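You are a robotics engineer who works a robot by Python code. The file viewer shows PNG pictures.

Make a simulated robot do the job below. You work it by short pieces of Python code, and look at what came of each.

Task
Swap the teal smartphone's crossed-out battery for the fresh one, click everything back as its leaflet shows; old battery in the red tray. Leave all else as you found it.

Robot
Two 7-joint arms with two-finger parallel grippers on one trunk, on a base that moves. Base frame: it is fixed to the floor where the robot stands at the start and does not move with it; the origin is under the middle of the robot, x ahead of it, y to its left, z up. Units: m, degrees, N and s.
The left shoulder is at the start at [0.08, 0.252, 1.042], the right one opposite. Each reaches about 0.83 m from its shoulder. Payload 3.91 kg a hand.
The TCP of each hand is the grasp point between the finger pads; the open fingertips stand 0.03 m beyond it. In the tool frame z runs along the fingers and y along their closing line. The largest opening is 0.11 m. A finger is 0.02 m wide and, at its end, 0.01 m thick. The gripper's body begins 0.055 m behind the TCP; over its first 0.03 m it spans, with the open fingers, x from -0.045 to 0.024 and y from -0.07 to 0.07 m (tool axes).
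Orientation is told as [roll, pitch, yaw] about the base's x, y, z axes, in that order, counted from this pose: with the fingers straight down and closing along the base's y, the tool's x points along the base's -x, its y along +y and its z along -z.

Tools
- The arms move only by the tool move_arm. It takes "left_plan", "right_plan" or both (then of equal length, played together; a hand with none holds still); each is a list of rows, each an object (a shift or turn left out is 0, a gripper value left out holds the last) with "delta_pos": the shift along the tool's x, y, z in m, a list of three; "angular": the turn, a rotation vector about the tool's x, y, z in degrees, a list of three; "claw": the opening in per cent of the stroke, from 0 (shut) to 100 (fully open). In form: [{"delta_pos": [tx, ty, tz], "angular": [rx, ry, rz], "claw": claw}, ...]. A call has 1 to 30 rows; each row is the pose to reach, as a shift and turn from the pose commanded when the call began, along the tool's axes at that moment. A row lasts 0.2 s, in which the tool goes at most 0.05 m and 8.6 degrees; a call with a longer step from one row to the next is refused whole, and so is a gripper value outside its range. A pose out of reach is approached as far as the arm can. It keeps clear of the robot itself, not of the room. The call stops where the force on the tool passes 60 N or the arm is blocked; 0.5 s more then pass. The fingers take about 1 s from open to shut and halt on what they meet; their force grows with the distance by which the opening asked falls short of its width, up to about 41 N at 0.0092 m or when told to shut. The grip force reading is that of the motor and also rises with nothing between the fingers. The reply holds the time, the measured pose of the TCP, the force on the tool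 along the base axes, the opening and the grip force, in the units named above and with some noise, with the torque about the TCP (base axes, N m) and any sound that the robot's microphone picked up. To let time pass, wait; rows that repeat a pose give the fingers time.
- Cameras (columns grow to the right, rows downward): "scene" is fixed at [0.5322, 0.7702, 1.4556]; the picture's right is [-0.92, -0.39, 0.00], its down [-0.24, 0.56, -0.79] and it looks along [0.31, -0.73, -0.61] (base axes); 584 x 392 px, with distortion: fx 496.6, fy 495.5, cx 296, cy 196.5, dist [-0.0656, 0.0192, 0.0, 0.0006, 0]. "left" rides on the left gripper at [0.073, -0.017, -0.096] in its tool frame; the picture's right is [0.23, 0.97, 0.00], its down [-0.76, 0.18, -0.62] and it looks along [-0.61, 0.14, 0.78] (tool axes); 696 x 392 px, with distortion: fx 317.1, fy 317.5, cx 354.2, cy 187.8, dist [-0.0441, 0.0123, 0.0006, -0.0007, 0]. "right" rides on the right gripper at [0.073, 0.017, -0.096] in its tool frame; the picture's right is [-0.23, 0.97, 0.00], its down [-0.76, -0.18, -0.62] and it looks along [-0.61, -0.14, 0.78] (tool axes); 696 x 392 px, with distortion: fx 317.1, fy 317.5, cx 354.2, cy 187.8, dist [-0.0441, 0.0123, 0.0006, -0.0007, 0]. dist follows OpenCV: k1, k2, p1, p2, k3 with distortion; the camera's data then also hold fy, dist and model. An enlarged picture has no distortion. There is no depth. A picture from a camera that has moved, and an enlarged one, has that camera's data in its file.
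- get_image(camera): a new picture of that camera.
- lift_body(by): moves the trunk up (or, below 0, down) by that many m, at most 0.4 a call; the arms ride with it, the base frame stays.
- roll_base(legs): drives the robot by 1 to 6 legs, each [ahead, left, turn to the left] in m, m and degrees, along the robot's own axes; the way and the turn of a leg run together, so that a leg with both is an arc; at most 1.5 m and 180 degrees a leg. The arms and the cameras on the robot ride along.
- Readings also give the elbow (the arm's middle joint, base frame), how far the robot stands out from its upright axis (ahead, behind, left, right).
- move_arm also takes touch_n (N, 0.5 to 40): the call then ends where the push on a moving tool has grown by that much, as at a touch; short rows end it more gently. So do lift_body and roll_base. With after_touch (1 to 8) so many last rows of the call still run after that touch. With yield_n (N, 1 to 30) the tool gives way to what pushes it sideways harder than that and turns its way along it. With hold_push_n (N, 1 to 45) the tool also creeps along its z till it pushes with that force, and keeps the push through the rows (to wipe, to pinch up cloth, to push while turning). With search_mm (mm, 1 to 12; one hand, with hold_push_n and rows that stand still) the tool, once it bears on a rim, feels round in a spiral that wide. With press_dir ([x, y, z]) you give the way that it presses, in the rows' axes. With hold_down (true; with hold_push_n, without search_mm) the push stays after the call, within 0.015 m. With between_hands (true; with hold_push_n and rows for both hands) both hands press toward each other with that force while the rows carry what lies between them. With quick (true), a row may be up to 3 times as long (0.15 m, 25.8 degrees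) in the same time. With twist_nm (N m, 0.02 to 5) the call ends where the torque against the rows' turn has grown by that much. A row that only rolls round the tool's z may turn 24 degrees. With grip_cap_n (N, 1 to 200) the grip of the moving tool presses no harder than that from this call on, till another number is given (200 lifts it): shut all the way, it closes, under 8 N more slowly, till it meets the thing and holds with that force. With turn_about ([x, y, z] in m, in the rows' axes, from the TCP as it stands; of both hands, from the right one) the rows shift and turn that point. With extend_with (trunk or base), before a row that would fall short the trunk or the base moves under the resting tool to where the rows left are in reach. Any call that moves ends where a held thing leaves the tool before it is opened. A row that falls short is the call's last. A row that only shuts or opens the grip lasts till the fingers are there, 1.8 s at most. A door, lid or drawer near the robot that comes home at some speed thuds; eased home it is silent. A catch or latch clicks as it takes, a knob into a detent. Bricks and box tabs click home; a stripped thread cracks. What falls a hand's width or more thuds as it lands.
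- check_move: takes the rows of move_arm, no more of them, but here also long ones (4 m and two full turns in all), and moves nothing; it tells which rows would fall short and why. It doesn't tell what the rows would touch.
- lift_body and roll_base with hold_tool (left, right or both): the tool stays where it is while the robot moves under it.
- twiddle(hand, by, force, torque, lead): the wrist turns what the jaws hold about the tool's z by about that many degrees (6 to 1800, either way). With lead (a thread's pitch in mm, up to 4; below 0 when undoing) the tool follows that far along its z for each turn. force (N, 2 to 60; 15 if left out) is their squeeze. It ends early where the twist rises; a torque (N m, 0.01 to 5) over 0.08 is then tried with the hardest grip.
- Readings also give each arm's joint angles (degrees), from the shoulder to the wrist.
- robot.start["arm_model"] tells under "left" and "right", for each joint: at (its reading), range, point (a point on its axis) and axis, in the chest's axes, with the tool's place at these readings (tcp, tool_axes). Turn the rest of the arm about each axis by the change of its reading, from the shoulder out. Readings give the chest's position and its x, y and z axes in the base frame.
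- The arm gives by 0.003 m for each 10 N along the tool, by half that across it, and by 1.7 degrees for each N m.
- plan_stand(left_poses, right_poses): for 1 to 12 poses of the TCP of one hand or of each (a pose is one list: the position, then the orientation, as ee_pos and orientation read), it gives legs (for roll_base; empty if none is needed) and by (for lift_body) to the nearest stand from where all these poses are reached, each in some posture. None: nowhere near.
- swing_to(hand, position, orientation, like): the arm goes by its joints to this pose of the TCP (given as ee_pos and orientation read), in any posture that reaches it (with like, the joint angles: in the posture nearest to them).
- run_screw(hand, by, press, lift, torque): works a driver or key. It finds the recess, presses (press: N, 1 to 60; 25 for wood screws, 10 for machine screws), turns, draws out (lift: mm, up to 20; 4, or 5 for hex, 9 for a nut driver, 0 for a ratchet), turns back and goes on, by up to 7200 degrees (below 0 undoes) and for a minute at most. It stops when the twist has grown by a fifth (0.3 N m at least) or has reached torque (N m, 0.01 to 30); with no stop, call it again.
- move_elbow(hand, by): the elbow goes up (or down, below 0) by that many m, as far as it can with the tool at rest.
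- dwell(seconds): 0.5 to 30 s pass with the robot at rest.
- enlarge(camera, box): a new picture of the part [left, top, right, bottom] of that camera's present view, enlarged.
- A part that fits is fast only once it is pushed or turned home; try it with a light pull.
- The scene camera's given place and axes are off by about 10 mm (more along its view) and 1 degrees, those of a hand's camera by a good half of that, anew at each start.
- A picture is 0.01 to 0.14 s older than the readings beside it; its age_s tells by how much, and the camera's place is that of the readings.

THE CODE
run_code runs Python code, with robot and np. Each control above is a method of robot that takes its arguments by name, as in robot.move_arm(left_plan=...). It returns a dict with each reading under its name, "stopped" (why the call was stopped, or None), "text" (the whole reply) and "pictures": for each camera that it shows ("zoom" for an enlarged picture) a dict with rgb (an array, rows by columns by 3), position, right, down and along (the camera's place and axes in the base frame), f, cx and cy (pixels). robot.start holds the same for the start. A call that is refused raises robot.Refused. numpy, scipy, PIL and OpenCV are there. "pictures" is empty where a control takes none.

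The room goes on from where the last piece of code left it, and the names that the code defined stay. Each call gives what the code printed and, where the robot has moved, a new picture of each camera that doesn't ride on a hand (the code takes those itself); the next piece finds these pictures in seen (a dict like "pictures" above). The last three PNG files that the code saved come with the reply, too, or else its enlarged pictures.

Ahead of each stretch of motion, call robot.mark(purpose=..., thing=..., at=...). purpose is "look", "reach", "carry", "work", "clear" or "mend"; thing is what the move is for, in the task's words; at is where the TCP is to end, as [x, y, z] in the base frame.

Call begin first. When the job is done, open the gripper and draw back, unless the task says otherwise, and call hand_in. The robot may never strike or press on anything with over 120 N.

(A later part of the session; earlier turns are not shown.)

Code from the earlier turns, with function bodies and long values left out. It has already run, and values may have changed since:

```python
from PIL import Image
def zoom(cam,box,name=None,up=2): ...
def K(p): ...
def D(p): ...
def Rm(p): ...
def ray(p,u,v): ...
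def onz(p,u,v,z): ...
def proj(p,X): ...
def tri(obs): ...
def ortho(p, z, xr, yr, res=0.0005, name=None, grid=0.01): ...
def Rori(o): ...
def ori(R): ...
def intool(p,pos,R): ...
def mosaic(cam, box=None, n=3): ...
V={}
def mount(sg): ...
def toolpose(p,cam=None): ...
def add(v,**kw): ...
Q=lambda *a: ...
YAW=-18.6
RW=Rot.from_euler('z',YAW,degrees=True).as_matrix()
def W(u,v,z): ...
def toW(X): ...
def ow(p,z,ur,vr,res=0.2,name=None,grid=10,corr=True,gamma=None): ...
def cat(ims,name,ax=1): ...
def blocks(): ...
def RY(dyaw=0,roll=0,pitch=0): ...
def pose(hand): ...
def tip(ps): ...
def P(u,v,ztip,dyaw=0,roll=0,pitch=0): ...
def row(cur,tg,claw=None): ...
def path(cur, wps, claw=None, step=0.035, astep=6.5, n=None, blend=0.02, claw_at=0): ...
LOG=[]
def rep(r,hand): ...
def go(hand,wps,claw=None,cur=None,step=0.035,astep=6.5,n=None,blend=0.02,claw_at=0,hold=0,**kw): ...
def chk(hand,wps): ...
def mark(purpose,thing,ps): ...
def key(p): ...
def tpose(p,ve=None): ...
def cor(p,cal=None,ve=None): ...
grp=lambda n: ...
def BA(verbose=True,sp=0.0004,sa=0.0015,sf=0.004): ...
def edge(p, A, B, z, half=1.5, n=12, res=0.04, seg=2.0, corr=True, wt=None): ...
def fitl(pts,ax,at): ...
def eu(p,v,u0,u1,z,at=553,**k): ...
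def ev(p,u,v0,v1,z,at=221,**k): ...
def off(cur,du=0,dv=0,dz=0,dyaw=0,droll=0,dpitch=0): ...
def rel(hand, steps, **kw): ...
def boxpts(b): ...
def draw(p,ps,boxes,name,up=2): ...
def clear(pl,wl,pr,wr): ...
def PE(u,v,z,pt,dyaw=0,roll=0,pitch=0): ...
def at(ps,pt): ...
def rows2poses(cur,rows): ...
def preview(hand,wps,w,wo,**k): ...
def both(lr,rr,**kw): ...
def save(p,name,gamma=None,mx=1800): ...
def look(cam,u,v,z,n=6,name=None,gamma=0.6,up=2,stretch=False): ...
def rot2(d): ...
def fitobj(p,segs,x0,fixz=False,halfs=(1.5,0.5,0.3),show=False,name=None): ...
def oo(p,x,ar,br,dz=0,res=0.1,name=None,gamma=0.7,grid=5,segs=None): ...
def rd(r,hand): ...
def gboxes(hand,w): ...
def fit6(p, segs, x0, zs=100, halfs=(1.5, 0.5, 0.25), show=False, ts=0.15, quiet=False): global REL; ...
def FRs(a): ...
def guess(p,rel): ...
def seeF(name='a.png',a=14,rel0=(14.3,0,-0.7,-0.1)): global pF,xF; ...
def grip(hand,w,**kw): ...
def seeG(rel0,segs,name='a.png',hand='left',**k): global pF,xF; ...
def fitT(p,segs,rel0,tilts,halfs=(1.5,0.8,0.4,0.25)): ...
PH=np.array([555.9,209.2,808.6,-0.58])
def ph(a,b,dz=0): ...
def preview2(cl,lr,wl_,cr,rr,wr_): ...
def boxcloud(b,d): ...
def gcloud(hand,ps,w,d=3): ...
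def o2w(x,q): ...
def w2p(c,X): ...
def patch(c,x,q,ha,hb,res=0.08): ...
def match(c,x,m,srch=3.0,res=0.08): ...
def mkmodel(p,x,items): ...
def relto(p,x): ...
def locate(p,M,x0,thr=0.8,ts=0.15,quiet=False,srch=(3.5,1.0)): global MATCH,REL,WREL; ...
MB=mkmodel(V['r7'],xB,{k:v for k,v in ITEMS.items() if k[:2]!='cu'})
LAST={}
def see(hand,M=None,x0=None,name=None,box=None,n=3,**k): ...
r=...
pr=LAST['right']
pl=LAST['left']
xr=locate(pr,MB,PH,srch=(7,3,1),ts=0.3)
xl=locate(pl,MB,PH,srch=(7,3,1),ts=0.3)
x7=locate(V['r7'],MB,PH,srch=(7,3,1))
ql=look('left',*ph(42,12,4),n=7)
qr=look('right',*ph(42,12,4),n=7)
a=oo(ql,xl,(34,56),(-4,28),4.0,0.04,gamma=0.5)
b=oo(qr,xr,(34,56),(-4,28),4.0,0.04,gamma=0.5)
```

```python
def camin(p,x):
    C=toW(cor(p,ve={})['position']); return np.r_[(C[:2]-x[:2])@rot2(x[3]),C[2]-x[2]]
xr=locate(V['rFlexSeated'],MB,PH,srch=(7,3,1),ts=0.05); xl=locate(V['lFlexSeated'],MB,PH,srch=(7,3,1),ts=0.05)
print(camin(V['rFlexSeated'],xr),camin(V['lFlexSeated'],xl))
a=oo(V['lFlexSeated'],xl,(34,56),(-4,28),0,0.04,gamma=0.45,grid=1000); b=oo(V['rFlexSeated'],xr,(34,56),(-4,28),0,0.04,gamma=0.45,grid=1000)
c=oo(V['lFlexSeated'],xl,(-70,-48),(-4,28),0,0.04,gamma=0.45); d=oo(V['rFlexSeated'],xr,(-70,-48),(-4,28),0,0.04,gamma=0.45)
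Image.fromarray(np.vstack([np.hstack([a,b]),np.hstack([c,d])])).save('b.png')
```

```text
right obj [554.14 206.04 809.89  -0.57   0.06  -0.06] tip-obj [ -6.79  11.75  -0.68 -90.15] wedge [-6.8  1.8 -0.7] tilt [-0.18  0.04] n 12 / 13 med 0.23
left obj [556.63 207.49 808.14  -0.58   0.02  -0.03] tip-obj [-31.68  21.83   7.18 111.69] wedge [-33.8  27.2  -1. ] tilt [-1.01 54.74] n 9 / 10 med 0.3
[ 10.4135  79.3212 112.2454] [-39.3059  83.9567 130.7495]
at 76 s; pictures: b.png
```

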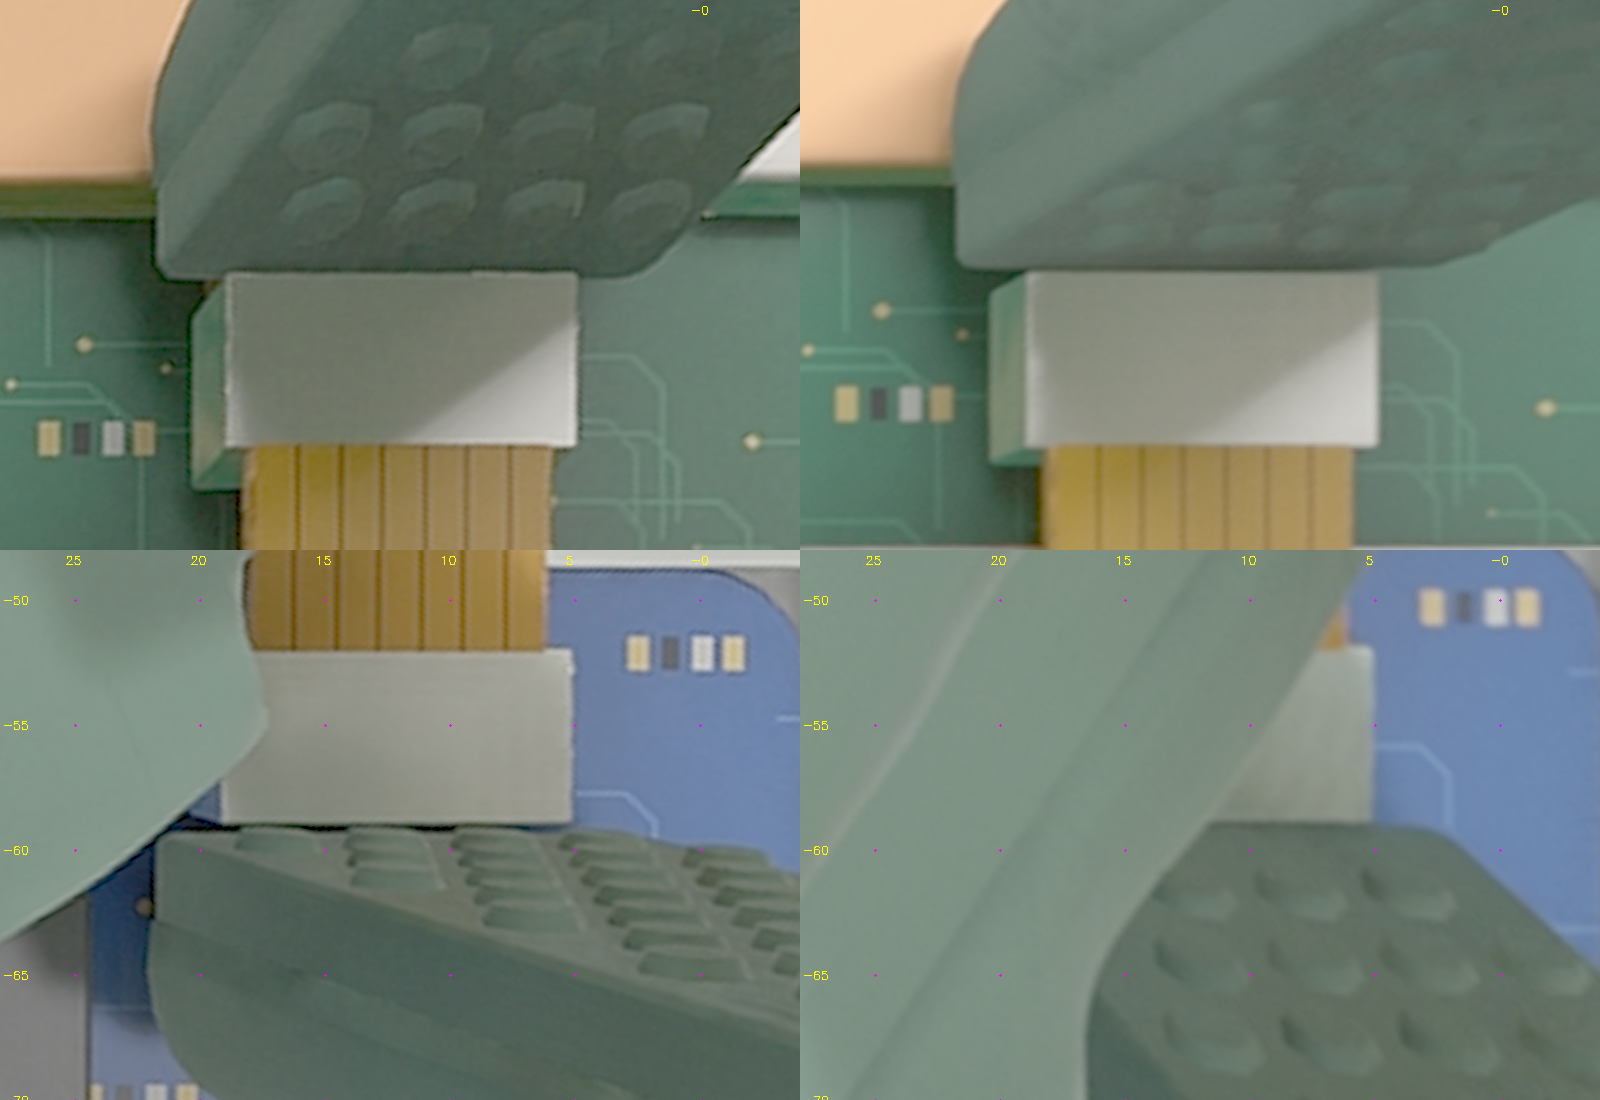

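```python
mark('mend','flex cable',off(pose('right'),dz=-5.3))
r=rel('right',[(-0.2,0.3,-0.5,0,108),(-0.4,0.6,-1.5,0),(-0.4,0.6,-3,0),(-0.4,0.6,-4.3,0),(-0.4,0.6,-5.2,0),(-0.4,0.6,-5.6,0)])
x=see('right',name='r.png',ts=0.05)
```

```text
right t 77.8 tip [548.07 220.9  808.66] ori [ -0.11   0.14 -90.78] | read [547.3 220.7 808.2] F [-0.7  0.2  2.7] M [ 0.02  0.18 -0.03] w 0.1075 g 0.4 stop None
    {'left_still pressing with': 22, "right joints allow a turn about the tool's z of": [180.0, -160.0]}
right obj [555.17 208.08 809.23  -0.63   0.04  -0.23] tip-obj [ -7.24  12.74  -0.52 -90.14] wedge [-7.3  2.7 -0.6] tilt [-0.11  0.14] n 12 / 13 med 0.19
at 78 s; pictures: scene, r.png
```

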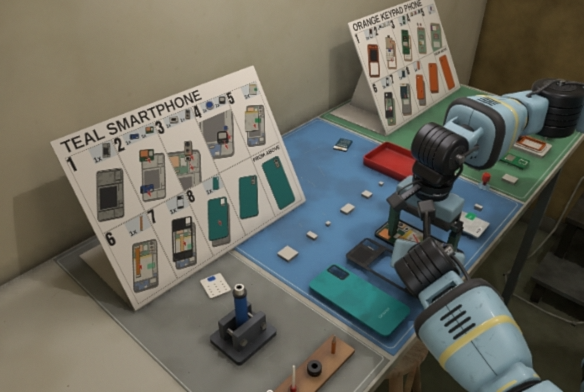

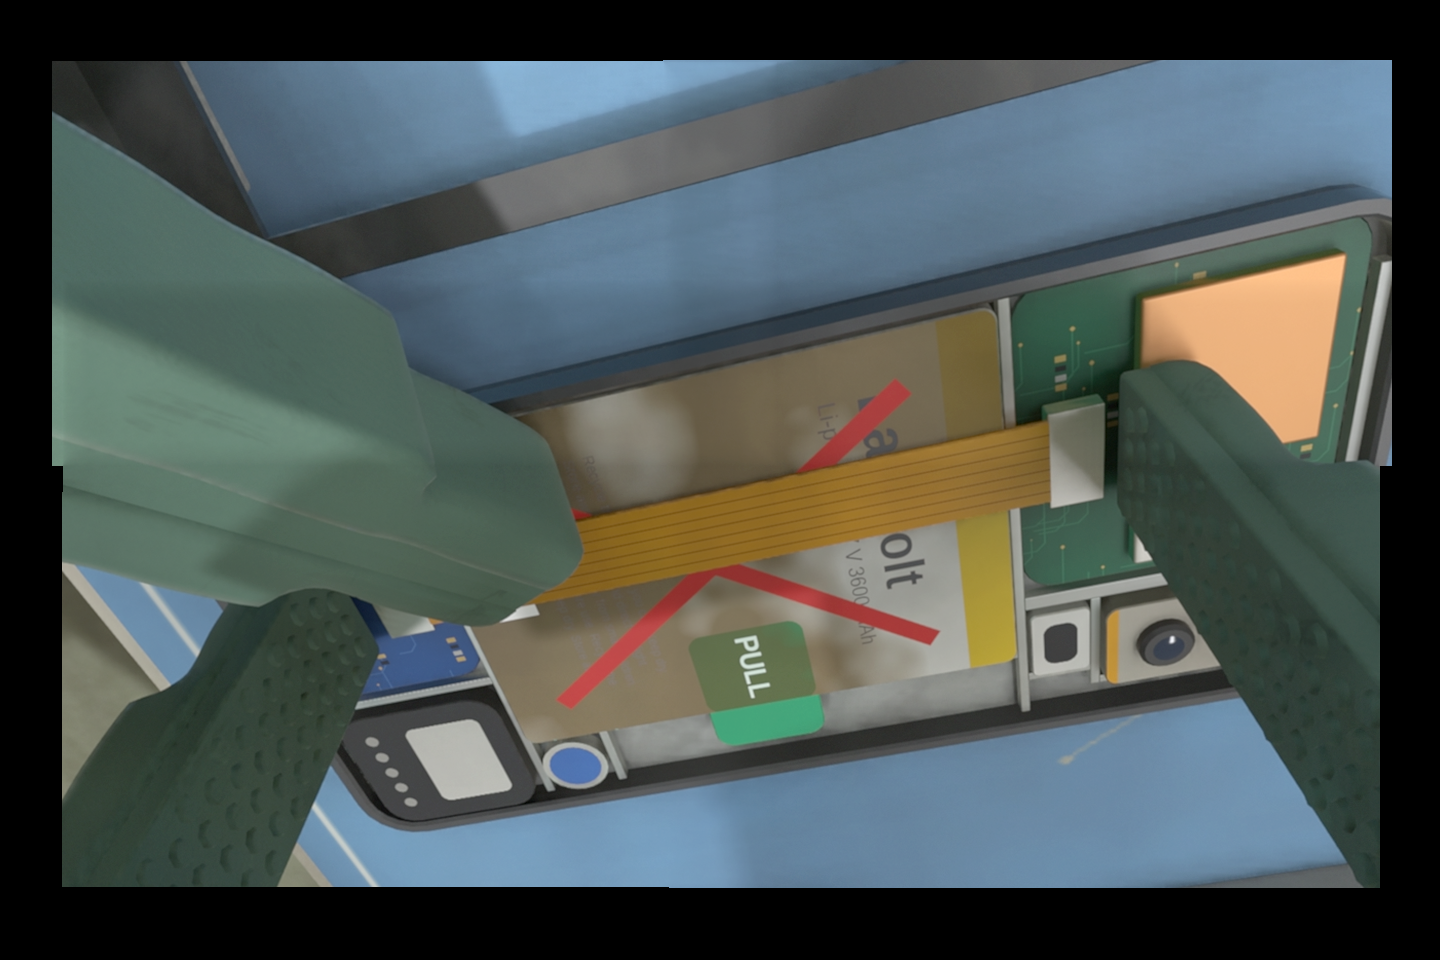

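```python
r=grip('right',98,grip_cap_n=9)
r=rel('right',[(0.1,0,-1.2,0),(0.1,0,-2.2,0),(0.1,0,-2.8,0)])
x=see('right',ts=0.05); xl=see('left',ts=0.05)
def plugs(name='b.png',dz=0):
    xr=locate(LAST['right'],MB,PH,srch=(7,3,1),ts=0.05,quiet=True); xl=locate(LAST['left'],MB,PH,srch=(7,3,1),ts=0.05,quiet=True)
    a=oo(look('left',*ph(45,12,0),n=7),xl,(34,56),(-4,28),dz,0.04,gamma=0.45); b=oo(look('right',*ph(45,12,0),n=7),xr,(34,56),(-4,28),dz,0.04,gamma=0.45)
    c=oo(look('left',*ph(-59,12,0),n=6),xl,(-70,-48),(-4,28),dz,0.04,gamma=0.45); d=oo(look('right',*ph(-59,12,0),n=7),xr,(-70,-48),(-4,28),dz,0.04,gamma=0.45)
    Image.fromarray(np.vstack([np.hstack([a,b]),np.hstack([c,d])])).save(name)
plugs()
```

```text
right t 78.7 tip [548.48 220.74 808.55] ori [ -0.15   0.15 -90.88] | read [547.6 220.5 808.1] F [ 0.9 -0.   4.3] M [-0.01  0.09 -0.02] w 0.1037 g 8.2 stop None
    {'left_mean force': [0.01, 0.3, 21.09], 'left_still pressing with': 22, 'right_mean force': [0.69, 0.13, 2.84], "right joints allow a turn about the tool's z of": [180.0, -160.0]}
right t 79.3 tip [548.   220.36 807.36] ori [ -0.17   0.23 -90.76] | read [547.6 220.6 807.9] F [0.1 0.6 8.5] M [-0.04  0.1  -0.01] w 0.1037 g 8.2 stop None
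    {'left_still pressing with': 22, "right joints allow a turn about the tool's z of": [180.0, -160.0]}
right obj [554.6  207.64 808.02  -0.52   0.    -0.28] tip-obj [ -6.71  12.66  -0.59 -90.24] wedge [-6.8  2.7 -0.7] tilt [-0.17  0.23] n 10 / 13 med 0.26
left obj [554.48 208.17 809.12  -0.5   -0.01  -0.02] tip-obj [-31.64  21.98   7.38 111.72] wedge [-33.8  27.3  -0.8] tilt [-0.87 54.73] n 7 / 9 med 0.24
at 79 s; pictures: scene, b.png
```

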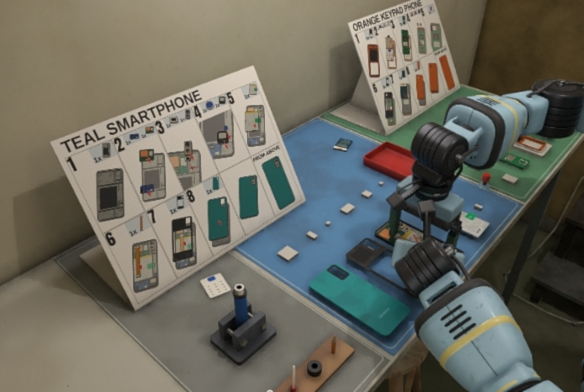

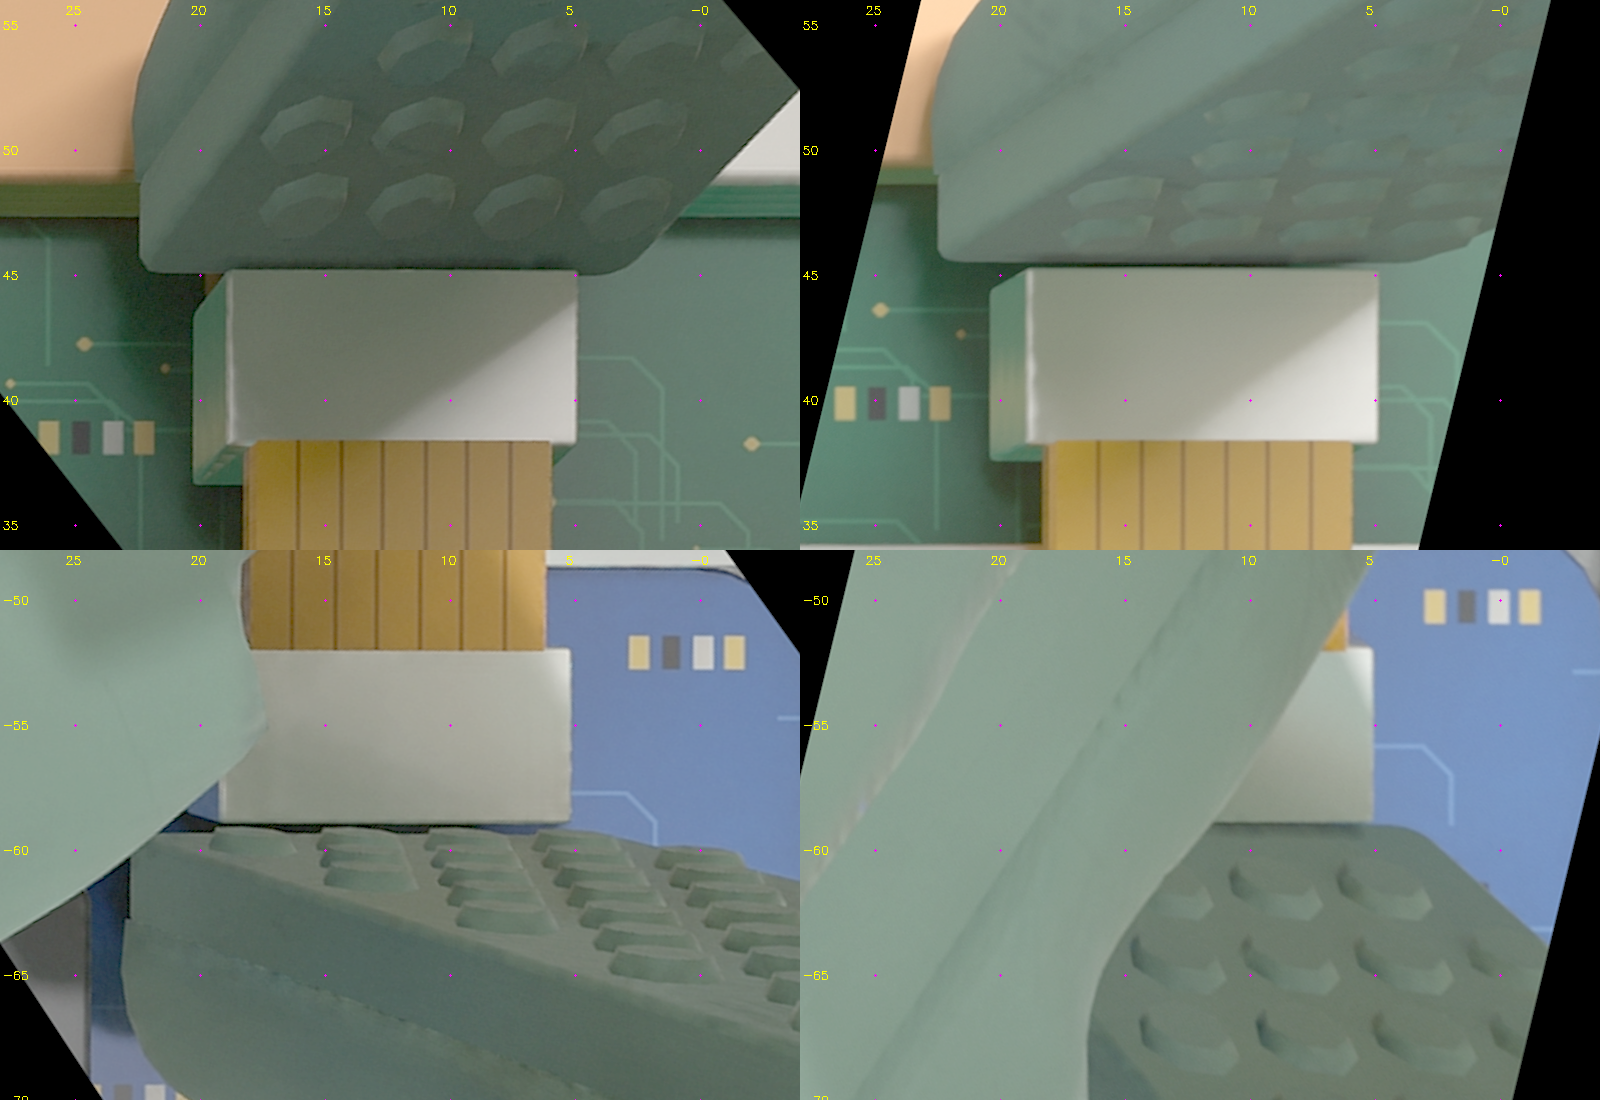

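```python
mark('work','teal smartphone',pose('left'))
r=rel('left',[(0,0,0,0)]*2,hold_push_n=32,hold_down=True,press_dir=(pose('left')[1].T@[0,0,-1]).tolist())
mark('work','flex cable',off(pose('right'),dz=5))
r=grip('right',93,grip_cap_n=200)
x=see('right',ts=0.05); REL_FLEX=REL.copy(); V['rFlexSeated']=LAST['right']
if r['right_width']>0.1:
    r=rel('right',[(0,0,z,0) for z in (2,4,6,7.5,8.5)])
x=see('right',name='r.png',ts=0.1); xl=see('left',name='l.png',ts=0.1)
print(r['left_contact_force'])
```

```text
left t 79.9 tip [522.92 230.49 814.97] ori [ -1.32  55.13 110.83] | read [522.8 232.3 816.2] F [ 0.1 -0.8 29.9] M [-0.52 -0.21  0.03] w 0.0 g 32.0 stop None
    {'left_mean force': [-0.55, 0.29, 26.19], 'left_still pressing with': 32, 'right_mean force': [1.11, 1.2, 7.74], "left joints allow a turn about the tool's z of": [120.0, -290.0]}
right t 80.5 tip [547.99 220.3  807.39] ori [ -0.13   0.36 -90.77] | read [547.6 220.5 807.9] F [2.1 0.5 8.1] M [-0.05  0.11  0.05] w 0.1032 g 38.9 stop None
    {'left_mean force': [-0.42, 0.24, 29.94], 'left_still pressing with': 32, 'right_mean force': [1.59, 0.1, 8.46], "right joints allow a turn about the tool's z of": [180.0, -160.0]}
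right obj [554.6  207.55 807.9   -0.55  -0.01  -0.39] tip-obj [ -6.73  12.69  -0.43 -90.22] wedge [-6.8  2.7 -0.6] tilt [-0.13  0.36] n 10 / 13 med 0.27
right t 81.7 tip [546.03 220.8  813.36] ori [ -0.08   0.37 -90.79] | read [546.6 221.1 811.9] F [0.5 0.2 0.1] M [ 0.02 -0.   -0.01] w 0.0935 g 0.0 stop stopped in row 5 (right hand): the held thing left the tool; the commanded pose is now the measured one
    {'left_still pressing with': 32, "right joints allow a turn about the tool's z of": [180.0, -160.0], 'stopped in row 5 (right hand)': 'the held thing left the tool; the commanded pose is now the measured one'}
right obj [552.38 207.94 808.54  -0.8    0.03  -0.33] tip-obj [ -6.53  12.77   4.89 -90.  ] wedge [-6.5  2.8  4.8] tilt [-0.08  0.37] n 8 / 10 med 0.29
left obj [553.81 207.04 807.43  -0.92  -0.04  -0.27] tip-obj [-29.39  22.51   7.76 111.63] wedge [-31.5  27.8  -0.4] tilt [-1.47 55.37] n 7 / 9 med 0.22
[0.5, 0.4, 31.1]
at 82 s; pictures: scene, r.png, l.png
```

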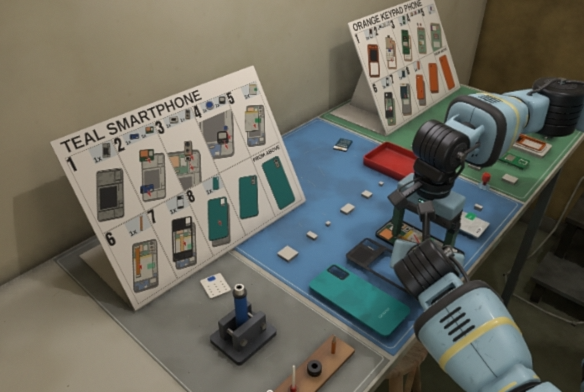

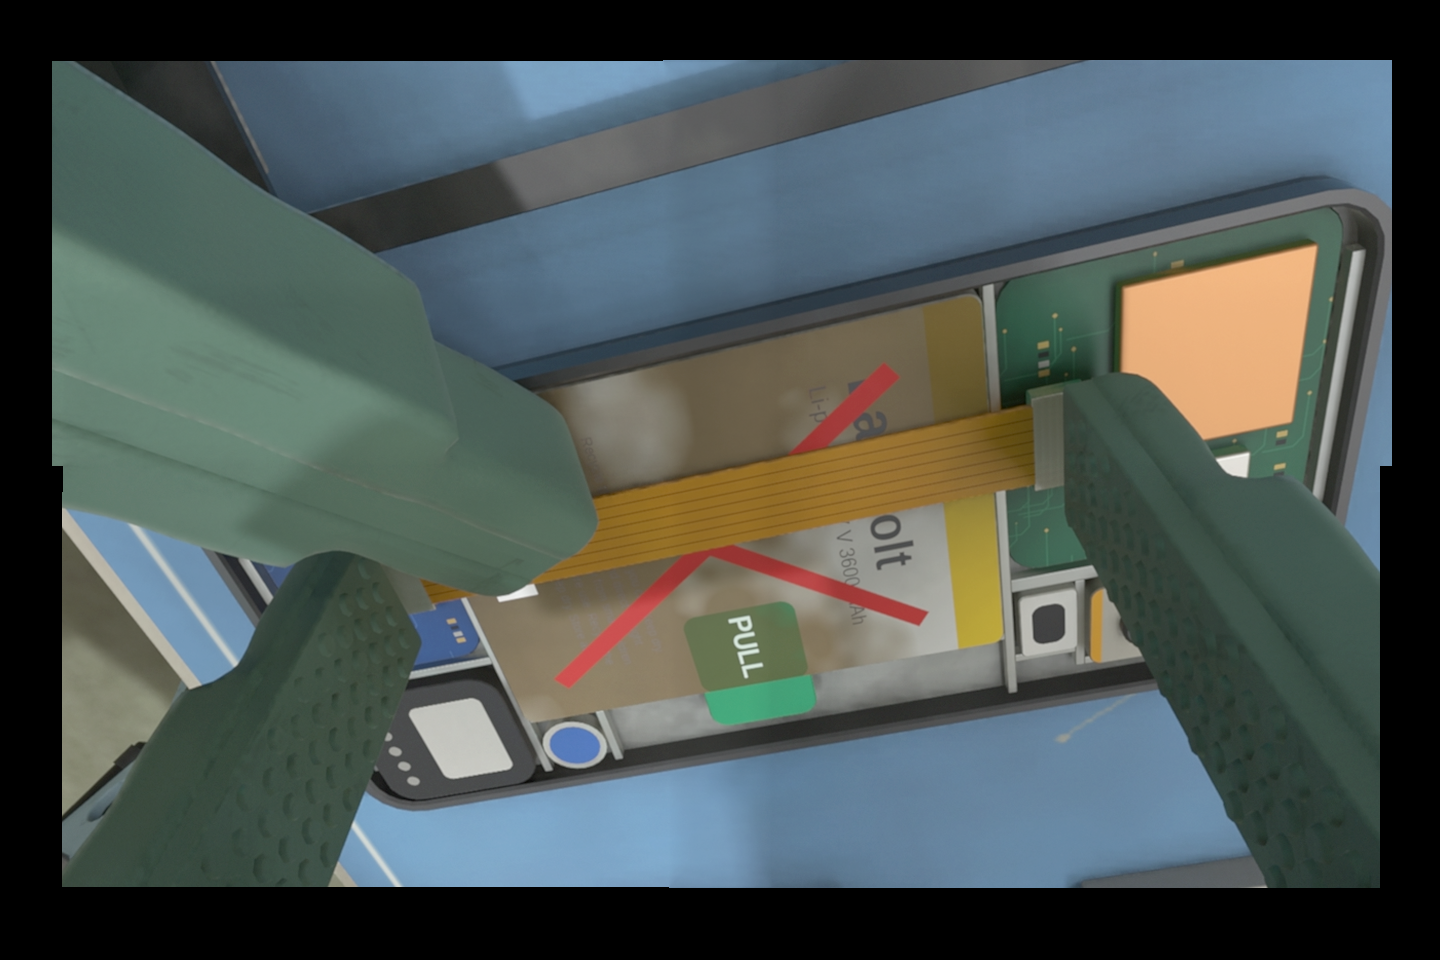

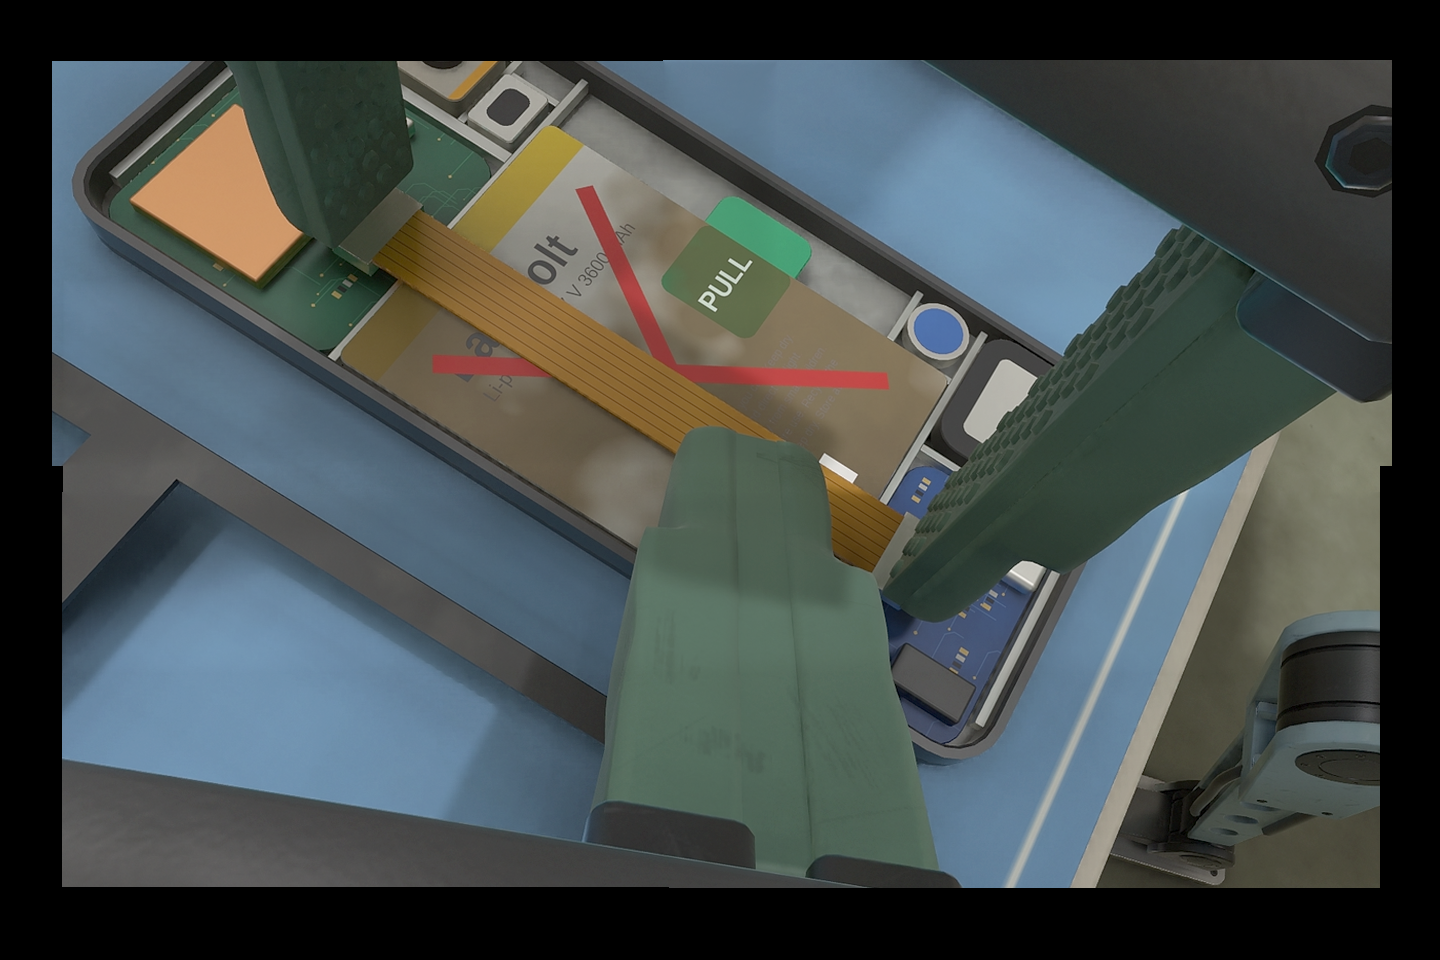

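```python
xs=locate(look('scene',555,208,810,n=5),MB,PH,srch=(7,3,1),thr=0.7)
print(PH)
PH[:]=[553.3,207.6,808.4,-0.8]
cur=pose('right'); pl_=pose('left')
for dy,pt,ed in [(-0.8,10,(10,0,30)),(-0.8,-10,(10,0,30)),(-180.8,10,(-10,0,30)),(-180.8,-10,(-10,0,30))]:
    g=PE(*ph(35.7,11.9,-3),ed,dy,0,pt)
    print(dy,pt,'zaxis',(g[1][:,2]@RW).round(2),'tip',tip(g).round(1),'clear',clear(pl_,0,g,20))
    chk('right',[off(g,dz=8),g,off(g,dz=30),off(g,dv=-198,dz=30),off(g,dv=-198,dz=3)])
```

```text
scene obj [553.82 209.34 809.6   -0.5    0.11  -0.02] 9 0.57
[555.9  209.2  808.6   -0.58]
-0.8 10 zaxis [-0.17  0.   -0.98] tip [599.  218.9 803.7] clear (np.float64(24.1), array([513., 277., 955.]), array([525., 258., 963.]))
right hand would fall short: row 1, 2, 3 (row 1: the arm would meet the robot's body; short by 0.006 m and 8.0 degrees; another posture of the arm reaches the last pose; with extend_with the robot looks for a place from which the rows are in reach)
-0.8 -10 zaxis [ 0.17 -0.   -0.98] tip [599.  218.9 807.1] clear (np.float64(23.5), array([511., 284., 980.]), array([522., 265., 986.]))
every row is in reach
-180.8 10 zaxis [ 0.17 -0.   -0.98] tip [599.  218.9 807.1] clear (np.float64(23.5), array([511., 284., 980.]), array([522., 265., 986.]))
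every row is in reach
-180.8 -10 zaxis [-0.17  0.   -0.98] tip [599.  218.9 803.7] clear (np.float64(47.3), array([554., 302., 884.]), array([591., 274., 892.]))
right hand would fall short: row 1, 2, 3 (row 1: the arm would meet the robot's body; short by 0.009 m and 13.0 degrees; another posture of the arm reaches the last pose; with extend_with the robot looks for a place from which the rows are in reach)
at 82 s; pictures: scene, 958_zoom.png
```

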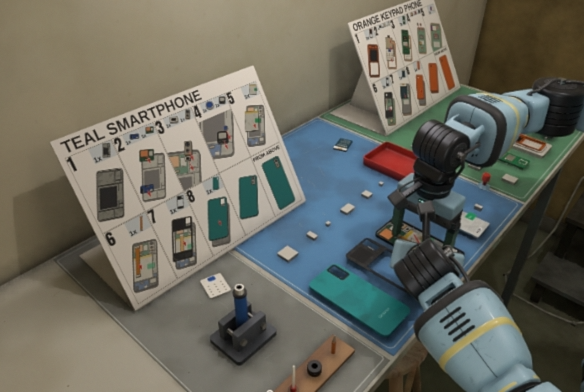

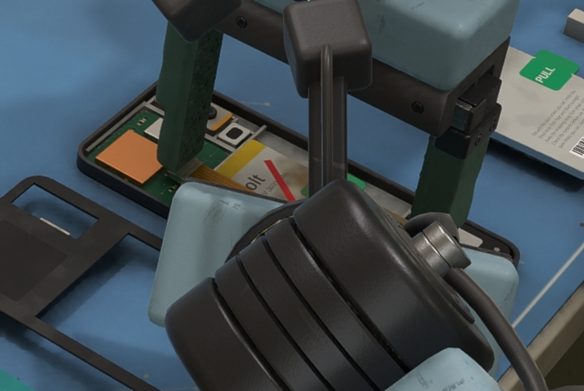

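```python
cur=pose('right'); pl_=pose('left')
EDGE=(10,0,30)
gA=PE(*ph(35.7,11.9,9),EDGE,-0.8,0,-10)
w1=P(*ph(4,-4,16),-78)
w2=P(*ph(42,-4,22),-40,0,-2)
rows=path(cur,[w1,w2,gA],claw=20,step=0.012,blend=0.015,claw_at=3)
ps=rows2poses(cur,rows)
for i,p in enumerate(ps):
    print(i,(tip(p)-[*PH[:3]]).round(0),round(ori(p[1])[2]-YAW),[float(clear(pl_,0,p,w)[0]) for w in (93,70,45,20)],clear(pl_,0,p,20)[2][2],int(gcloud('right',p,60,10)[:,2].min()))
print(robot.check_move(right_plan=rows)['text'])
```

```text
0 [-5. 10.  7.] -89 [7.2, 1.4, 0.3, 0.4] 824.0 815
1 [-1.  4. 11.] -84 [12.5, 2.9, 2.9, 6.3] 822.0 819
2 [ 5. -1. 15.] -78 [9.9, 9.9, 9.9, 9.9] 973.0 822
3 [11. -3. 17.] -71 [5.0, 5.0, 5.0, 5.0] 977.0 824
4 [17. -4. 18.] -65 [0.4, 0.4, 0.4, 0.4] 970.0 826
5 [24. -4. 19.] -58 [0.4, 0.4, 0.4, 0.4] 952.0 827
6 [30. -4. 20.] -52 [0.3, 0.3, 0.3, 0.3] 971.0 828
7 [35. -4. 20.] -45 [0.2, 0.2, 0.2, 0.2] 973.0 828
8 [39. -3. 20.] -39 [0.3, 0.3, 0.3, 0.3] 958.0 827
9 [41. -1. 19.] -32 [0.6, 0.6, 0.6, 0.6] 952.0 826
10 [43.  1. 18.] -26 [0.4, 0.4, 0.4, 0.4] 952.0 824
11 [44.  3. 16.] -19 [0.6, 0.6, 0.6, 0.6] 953.0 822
12 [45.  6. 14.] -13 [8.5, 8.5, 8.5, 8.5] 952.0 820
13 [45.  9. 12.] -7 [17.5, 17.5, 17.5, 17.5] 952.0 818
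14 [46. 11. 11.] -2 [23.1, 23.1, 23.1, 23.1] 952.0 817
15 [46. 11. 11.] -1 [23.6, 23.6, 23.6, 23.6] 945.0 817
every row is in reach
at 82 s; pictures: scene
```

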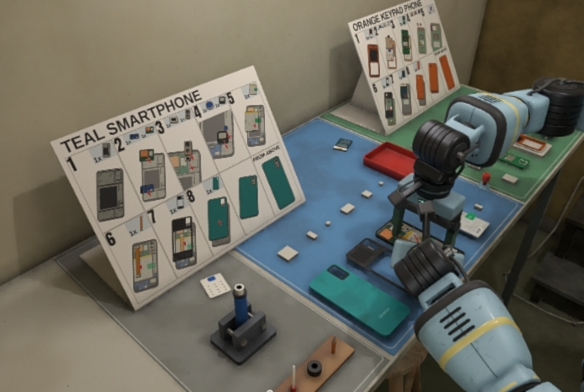

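```python
EDGE=(-10,0,30)
gA=PE(*ph(35.7,11.9,8),EDGE,-180.8,0,10)
w1=P(*ph(-1,-7,14),-93)
w2=P(*ph(36,-6,22),-125,0,0)
rows=path(cur,[w1,w2,gA],claw=20,step=0.012,blend=0.012,claw_at=2)
ps=rows2poses(cur,rows)
for i,p in enumerate(ps):
    print(i,(tip(p)-[*PH[:3]]).round(0),round(ori(p[1])[2]-YAW),[float(clear(pl_,0,p,w)[0]) for w in (93,70,45,20)],clear(pl_,0,p,20)[2][2],int(gcloud('right',p,60,10)[:,2].min()))
print(robot.check_move(right_plan=rows)['text'])
print(LOG[-1][2]['text'])
```

```text
0 [-6. 10.  6.] -91 [6.5, 1.4, 0.5, 0.1] 823.0 814
1 [-4.  2. 10.] -92 [11.8, 1.7, 1.0, 4.8] 824.0 818
2 [ 3. -6. 14.] -97 [5.9, 3.9, 7.2, 13.3] 823.0 822
3 [11. -7. 17.] -104 [0.5, 2.3, 8.9, 16.4] 825.0 825
4 [19. -7. 18.] -110 [0.6, 3.3, 10.4, 22.0] 827.0 826
5 [26. -7. 20.] -117 [1.0, 6.5, 17.4, 29.7] 828.0 828
6 [31. -6. 20.] -123 [1.8, 9.5, 21.2, 33.5] 828.0 828
7 [34. -4. 20.] -130 [1.9, 10.2, 22.1, 34.4] 828.0 827
8 [37. -2. 19.] -136 [9.1, 14.5, 23.6, 34.9] 827.0 826
9 [39. -0. 18.] -143 [11.7, 18.4, 26.7, 36.0] 825.0 824
10 [40.  2. 17.] -149 [18.4, 22.0, 29.6, 37.6] 827.0 823
11 [41.  4. 15.] -155 [26.4, 27.7, 32.0, 36.0] 951.0 821
12 [43.  6. 14.] 198 [31.4, 31.4, 31.4, 31.4] 949.0 820
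13 [44.  8. 12.] 192 [27.5, 27.5, 27.5, 27.5] 947.0 818
14 [45. 10. 11.] 185 [24.3, 24.3, 24.3, 24.3] 946.0 817
15 [45. 11. 10.] 181 [23.6, 23.6, 23.6, 23.6] 944.0 816
16 [46. 11. 10.] 179 [23.8, 23.8, 23.8, 23.8] 944.0 816
every row is in reach
time: 81.7
left_ee_pos: [0.569, 0.0761, 0.8325]
left_orientation: [-1.4, 55.4, 92.2]
left_contact_force: [0.5, 0.4, 31.1]
left_still pressing with: 32
left_moment: [-0.6, -0.05, 0.0]
left_width: 0.0
left_finger_force: 31.7
left_joint angles: [96.9, 39.1, -68.8, 91.2, -70.2, 52.9, -52.1]
left_elbow: [0.33, 0.439, 0.9279]
right_ee_pos: [0.5886, 0.035, 0.8419]
right_orientation: [-0.1, 0.4, -109.4]
right_contact_force: [0.5, 0.0, 0.1]
right_moment: [0.02, -0.01, -0.01]
right_width: 0.0935
right_finger_force: 0.0
right_joint angles: [120.8, -0.6, -87.4, 60.0, -93.4, 90.7, -10.2]
right_elbow: [0.4123, -0.2161, 1.0282]
right joints allow a turn about the tool's z of: [180.0, -160.0]
trunk travel left (down, up): [-0.304, 0.211]
robot x, y, heading: [-0.0034, -0.0008, 0.1]
stands out: [0.652, 0.316, 0.517, 0.308]
chest position: [0.06, 0.0004, 1.0534]
chest axes: [[0.8357, 0.0001, -0.5492], [0.0, 1.0, 0.0002], [0.5492, -0.0001, 0.8357]]
stopped in row 5 (right hand): the held thing left the tool; the commanded pose is now the measured one
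at 82 s; pictures: scene
```

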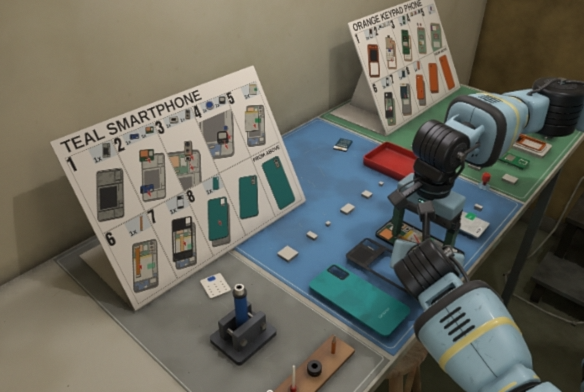

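```python
w1=P(*ph(-5,-14,15),-91)
w2=P(*ph(34,-14,23),-118,0,0)
rows=path(cur,[w1,w2,gA],claw=20,step=0.014,astep=7.5,blend=0.012,claw_at=1)
ps=rows2poses(cur,rows)
cl=[[float(clear(pl_,0,p,w)[0]) for w in (93,70,45,20)] for p in ps]; print(cl)
ok=cl[0][0]>5 and cl[1][0]>5 and min(cl[2])>4 and all(min(c[1:])>4 for c in cl[3:])
if ok:
    mark('mend','flex cable',gA)
    r=robot.move_arm(right_plan=rows); rep(r,'right')
    x=see('right',name='r.png',box=[140,0,570,392],ts=0.1); xl=see('left',name='l.png',ts=0.1)
    print(r['left_contact_force'])
```

```text
[[7.8, 2.4, 0.6, 0.7], [15.6, 5.3, 3.0, 6.4], [16.0, 12.6, 12.9, 18.1], [8.6, 9.5, 16.0, 22.7], [5.4, 10.4, 17.9, 27.8], [4.9, 11.1, 22.4, 34.6], [4.8, 13.7, 25.7, 38.0], [3.8, 13.2, 25.5, 37.9], [10.3, 15.5, 25.5, 37.0], [12.8, 19.4, 28.0, 37.2], [20.9, 23.6, 30.6, 38.1], [30.2, 30.8, 33.9, 34.3], [29.2, 29.2, 29.2, 29.2], [24.9, 24.9, 24.9, 24.9], [23.7, 23.7, 23.7, 23.7], [23.8, 23.8, 23.8, 23.8]]
right t 85.8 tip [600.15 219.13 817.45] ori [ -0.    10.33 179.23] | read [600.7 219.3 816.6] F [0.2 0.3 0.6] M [ 0.03 -0.03  0.01] w 0.0201 g 0.0 stop None
    {'left_still pressing with': 32, "right joints allow a turn about the tool's z of": [100.0, -240.0]}
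right obj [551.6  208.07 808.89  -0.93   0.01   1.04] tip-obj [ 48.37  11.85   8.35 180.17] wedge [38.5 11.8  6.6] tilt [-0.   10.33] n 4 / 6 med 0.55
left obj [553.89 207.07 807.53  -0.89   0.07  -0.39] tip-obj [-29.36  22.6    7.78 111.6 ] wedge [-31.5  27.9  -0.4] tilt [-1.48 55.38] n 11 / 12 med 0.2
[0.2, -0.3, 30.5]
at 86 s; pictures: scene, r.png, l.png
```

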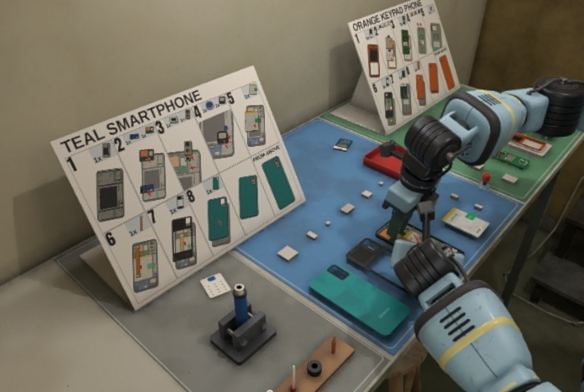

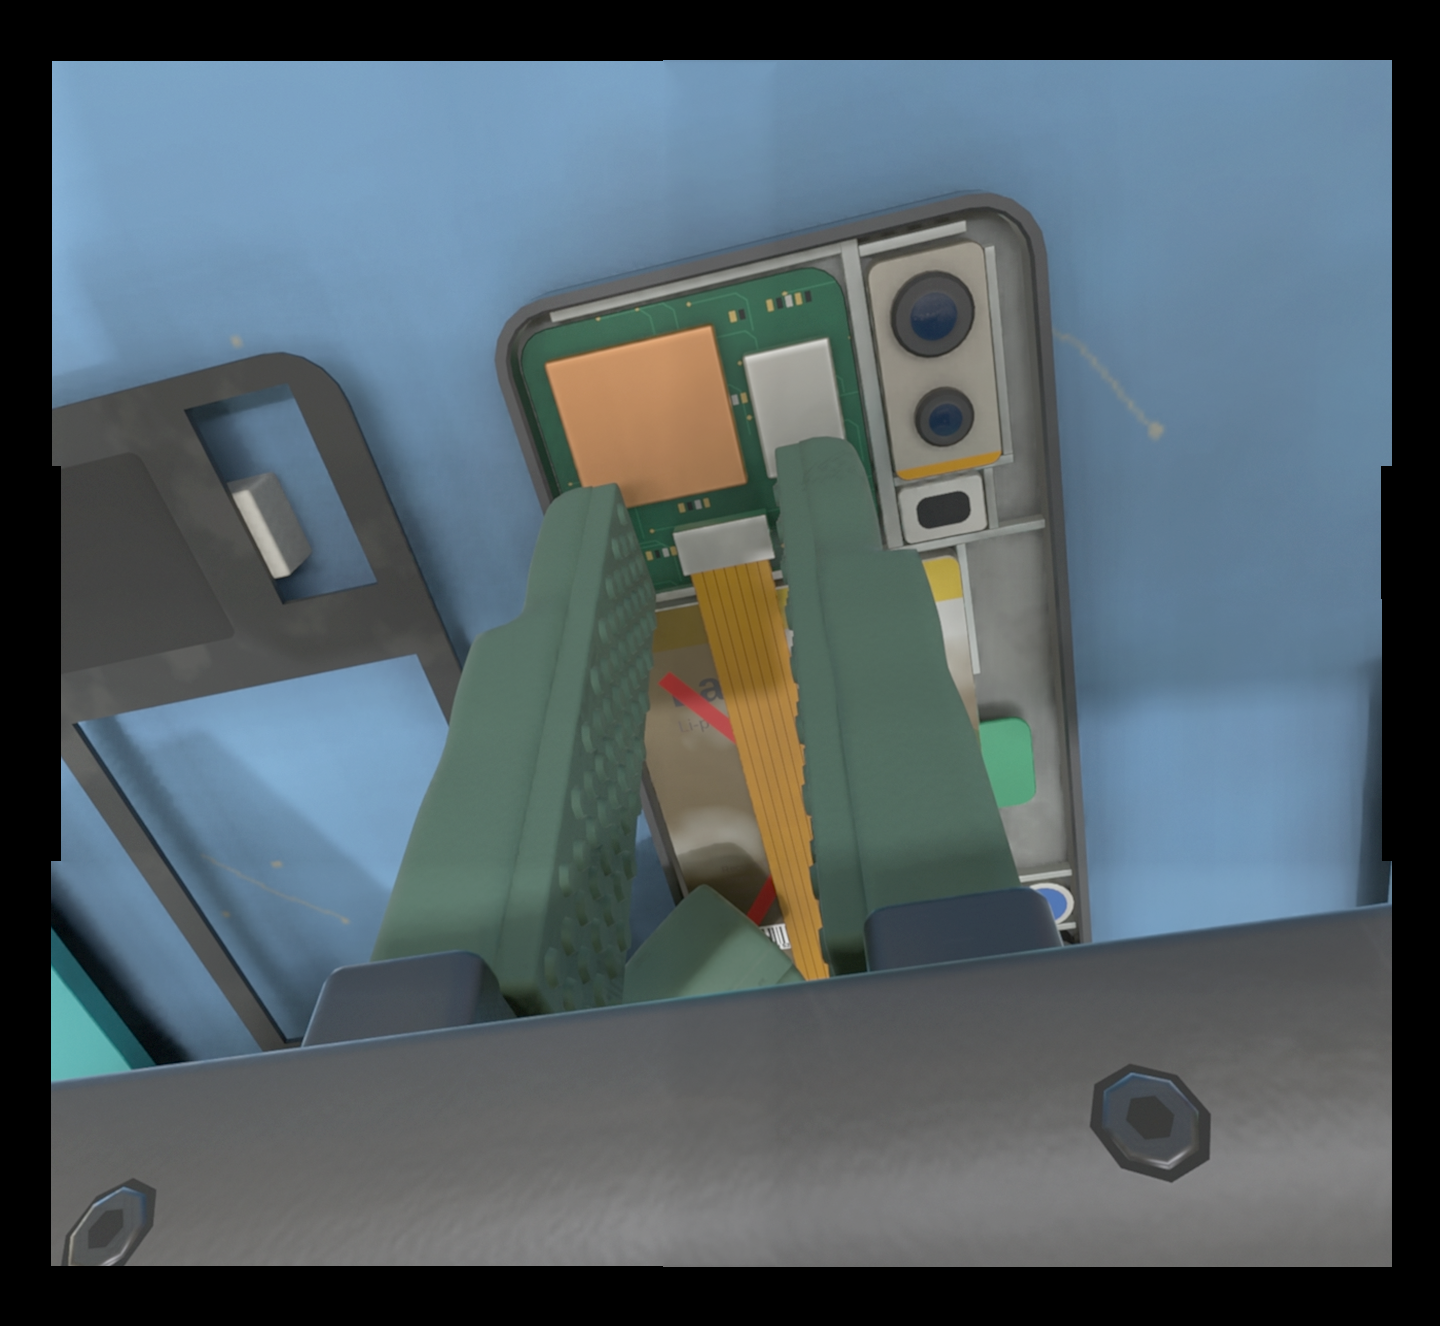

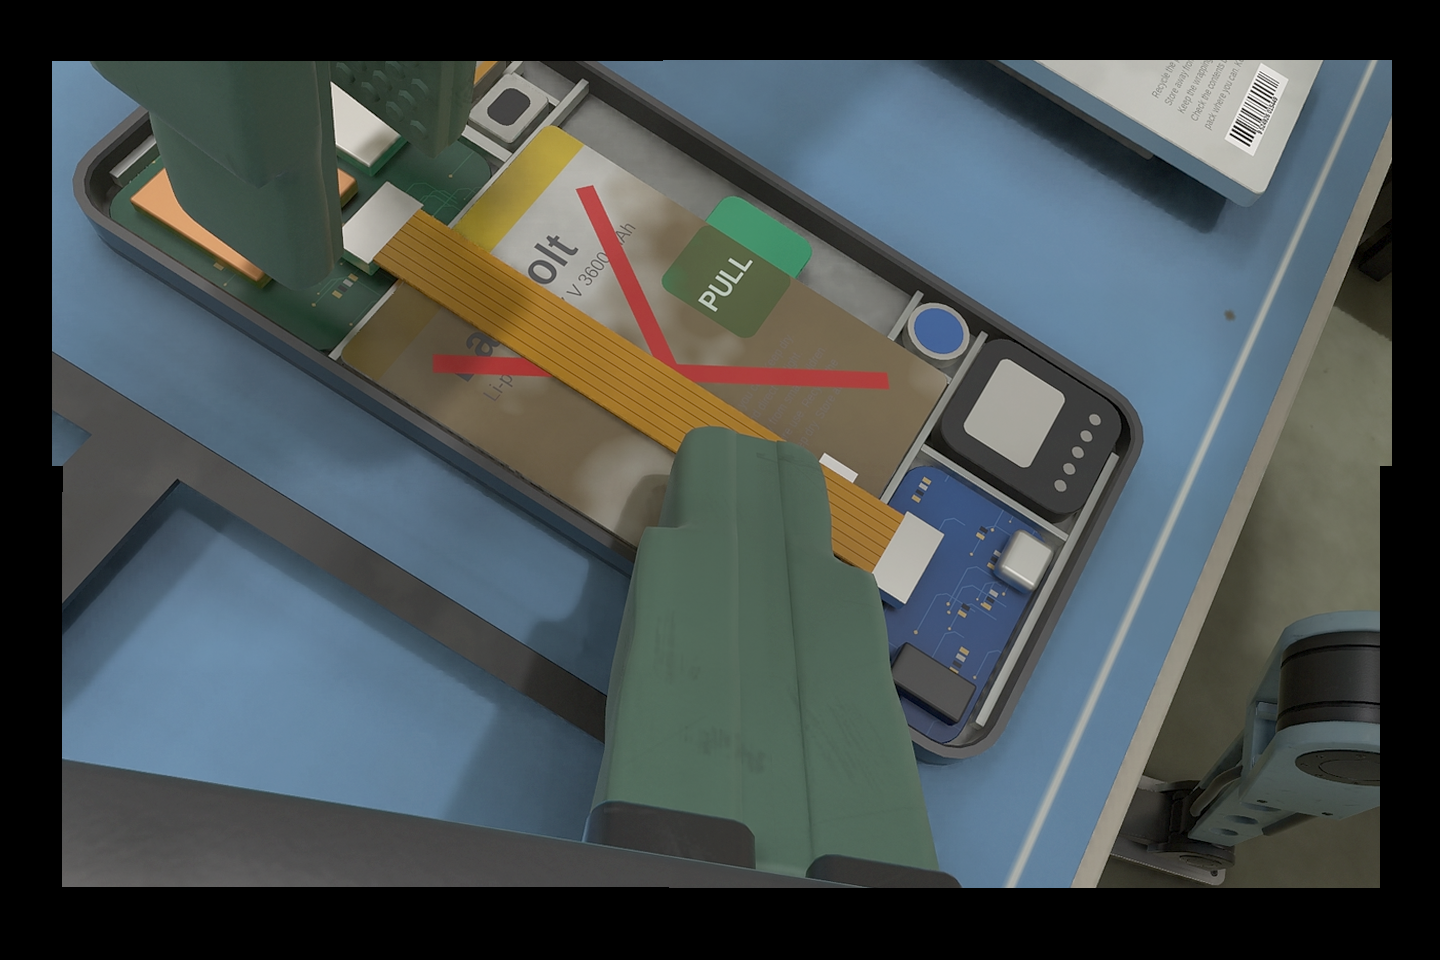

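```python
V['r9']=LAST['right']; V['l14']=LAST['left']
c=cor(LAST['right'],ve={})
for k,m in MB.items():
    uv,sc=match(c,x,m,2); print(k,m['q'].round(1),round(sc,2),(uv-w2p(c,o2w(x,m['q']))[0]).round(1) if sc>0.5 else '')
oo(LAST['right'],x,(20,85),(-40,40),0,0.08,'a.png');
```

```text
flash [ 39.3 -20.5  -1.4] 1.0 [ 0.3 -2. ]
spk1 [-54.2 -14.7  -0.4] 0.58 [8.8 4.6]
spk2 [-65.2 -29.8  -0.4] 0 
spk3 [-54.2 -29.8  -0.4] 0 
spk4 [-65.2 -14.7  -0.4] 0 
dots [-72.2 -22.1  -0.4] 0.12 
motor [-41.7 -29.1  -1.8] 0.12 
smd1 [73.  -3.9 -4. ] 0.99 [0.8 0.3]
smd2 [47.4 15.4 -4. ] 0.99 [-0.   0.3]
smd3 [42.  26.3 -4. ] 0.48 
via [41.  -4.7 -4. ] 0.19 
via2 [39.9  0.7 -4. ] 0.39 
cam [ 48.  -22.3   0. ] 0.93 [-1.3 -0. ]
si [66.7 -7.2 -1.7] 0.95 [-0.1 -0.2]
b1 [-52.9  -1.8  -4. ] 0 
b2 [-65.1  -1.4  -4. ] 0 
b3 [-55.9  28.6  -4. ] 0 
b4 [-71.6  20.1  -4. ] 0 
b5 [-67.2  13.   -4. ] 0 
smd4 [41.  23.2 -4. ] 0.89 [-0.3 -0. ]
via3 [36.1 25.8 -4. ] 0 
via4 [44.7 -9.9 -4. ] 0.31
at 86 s; pictures: a.png
```

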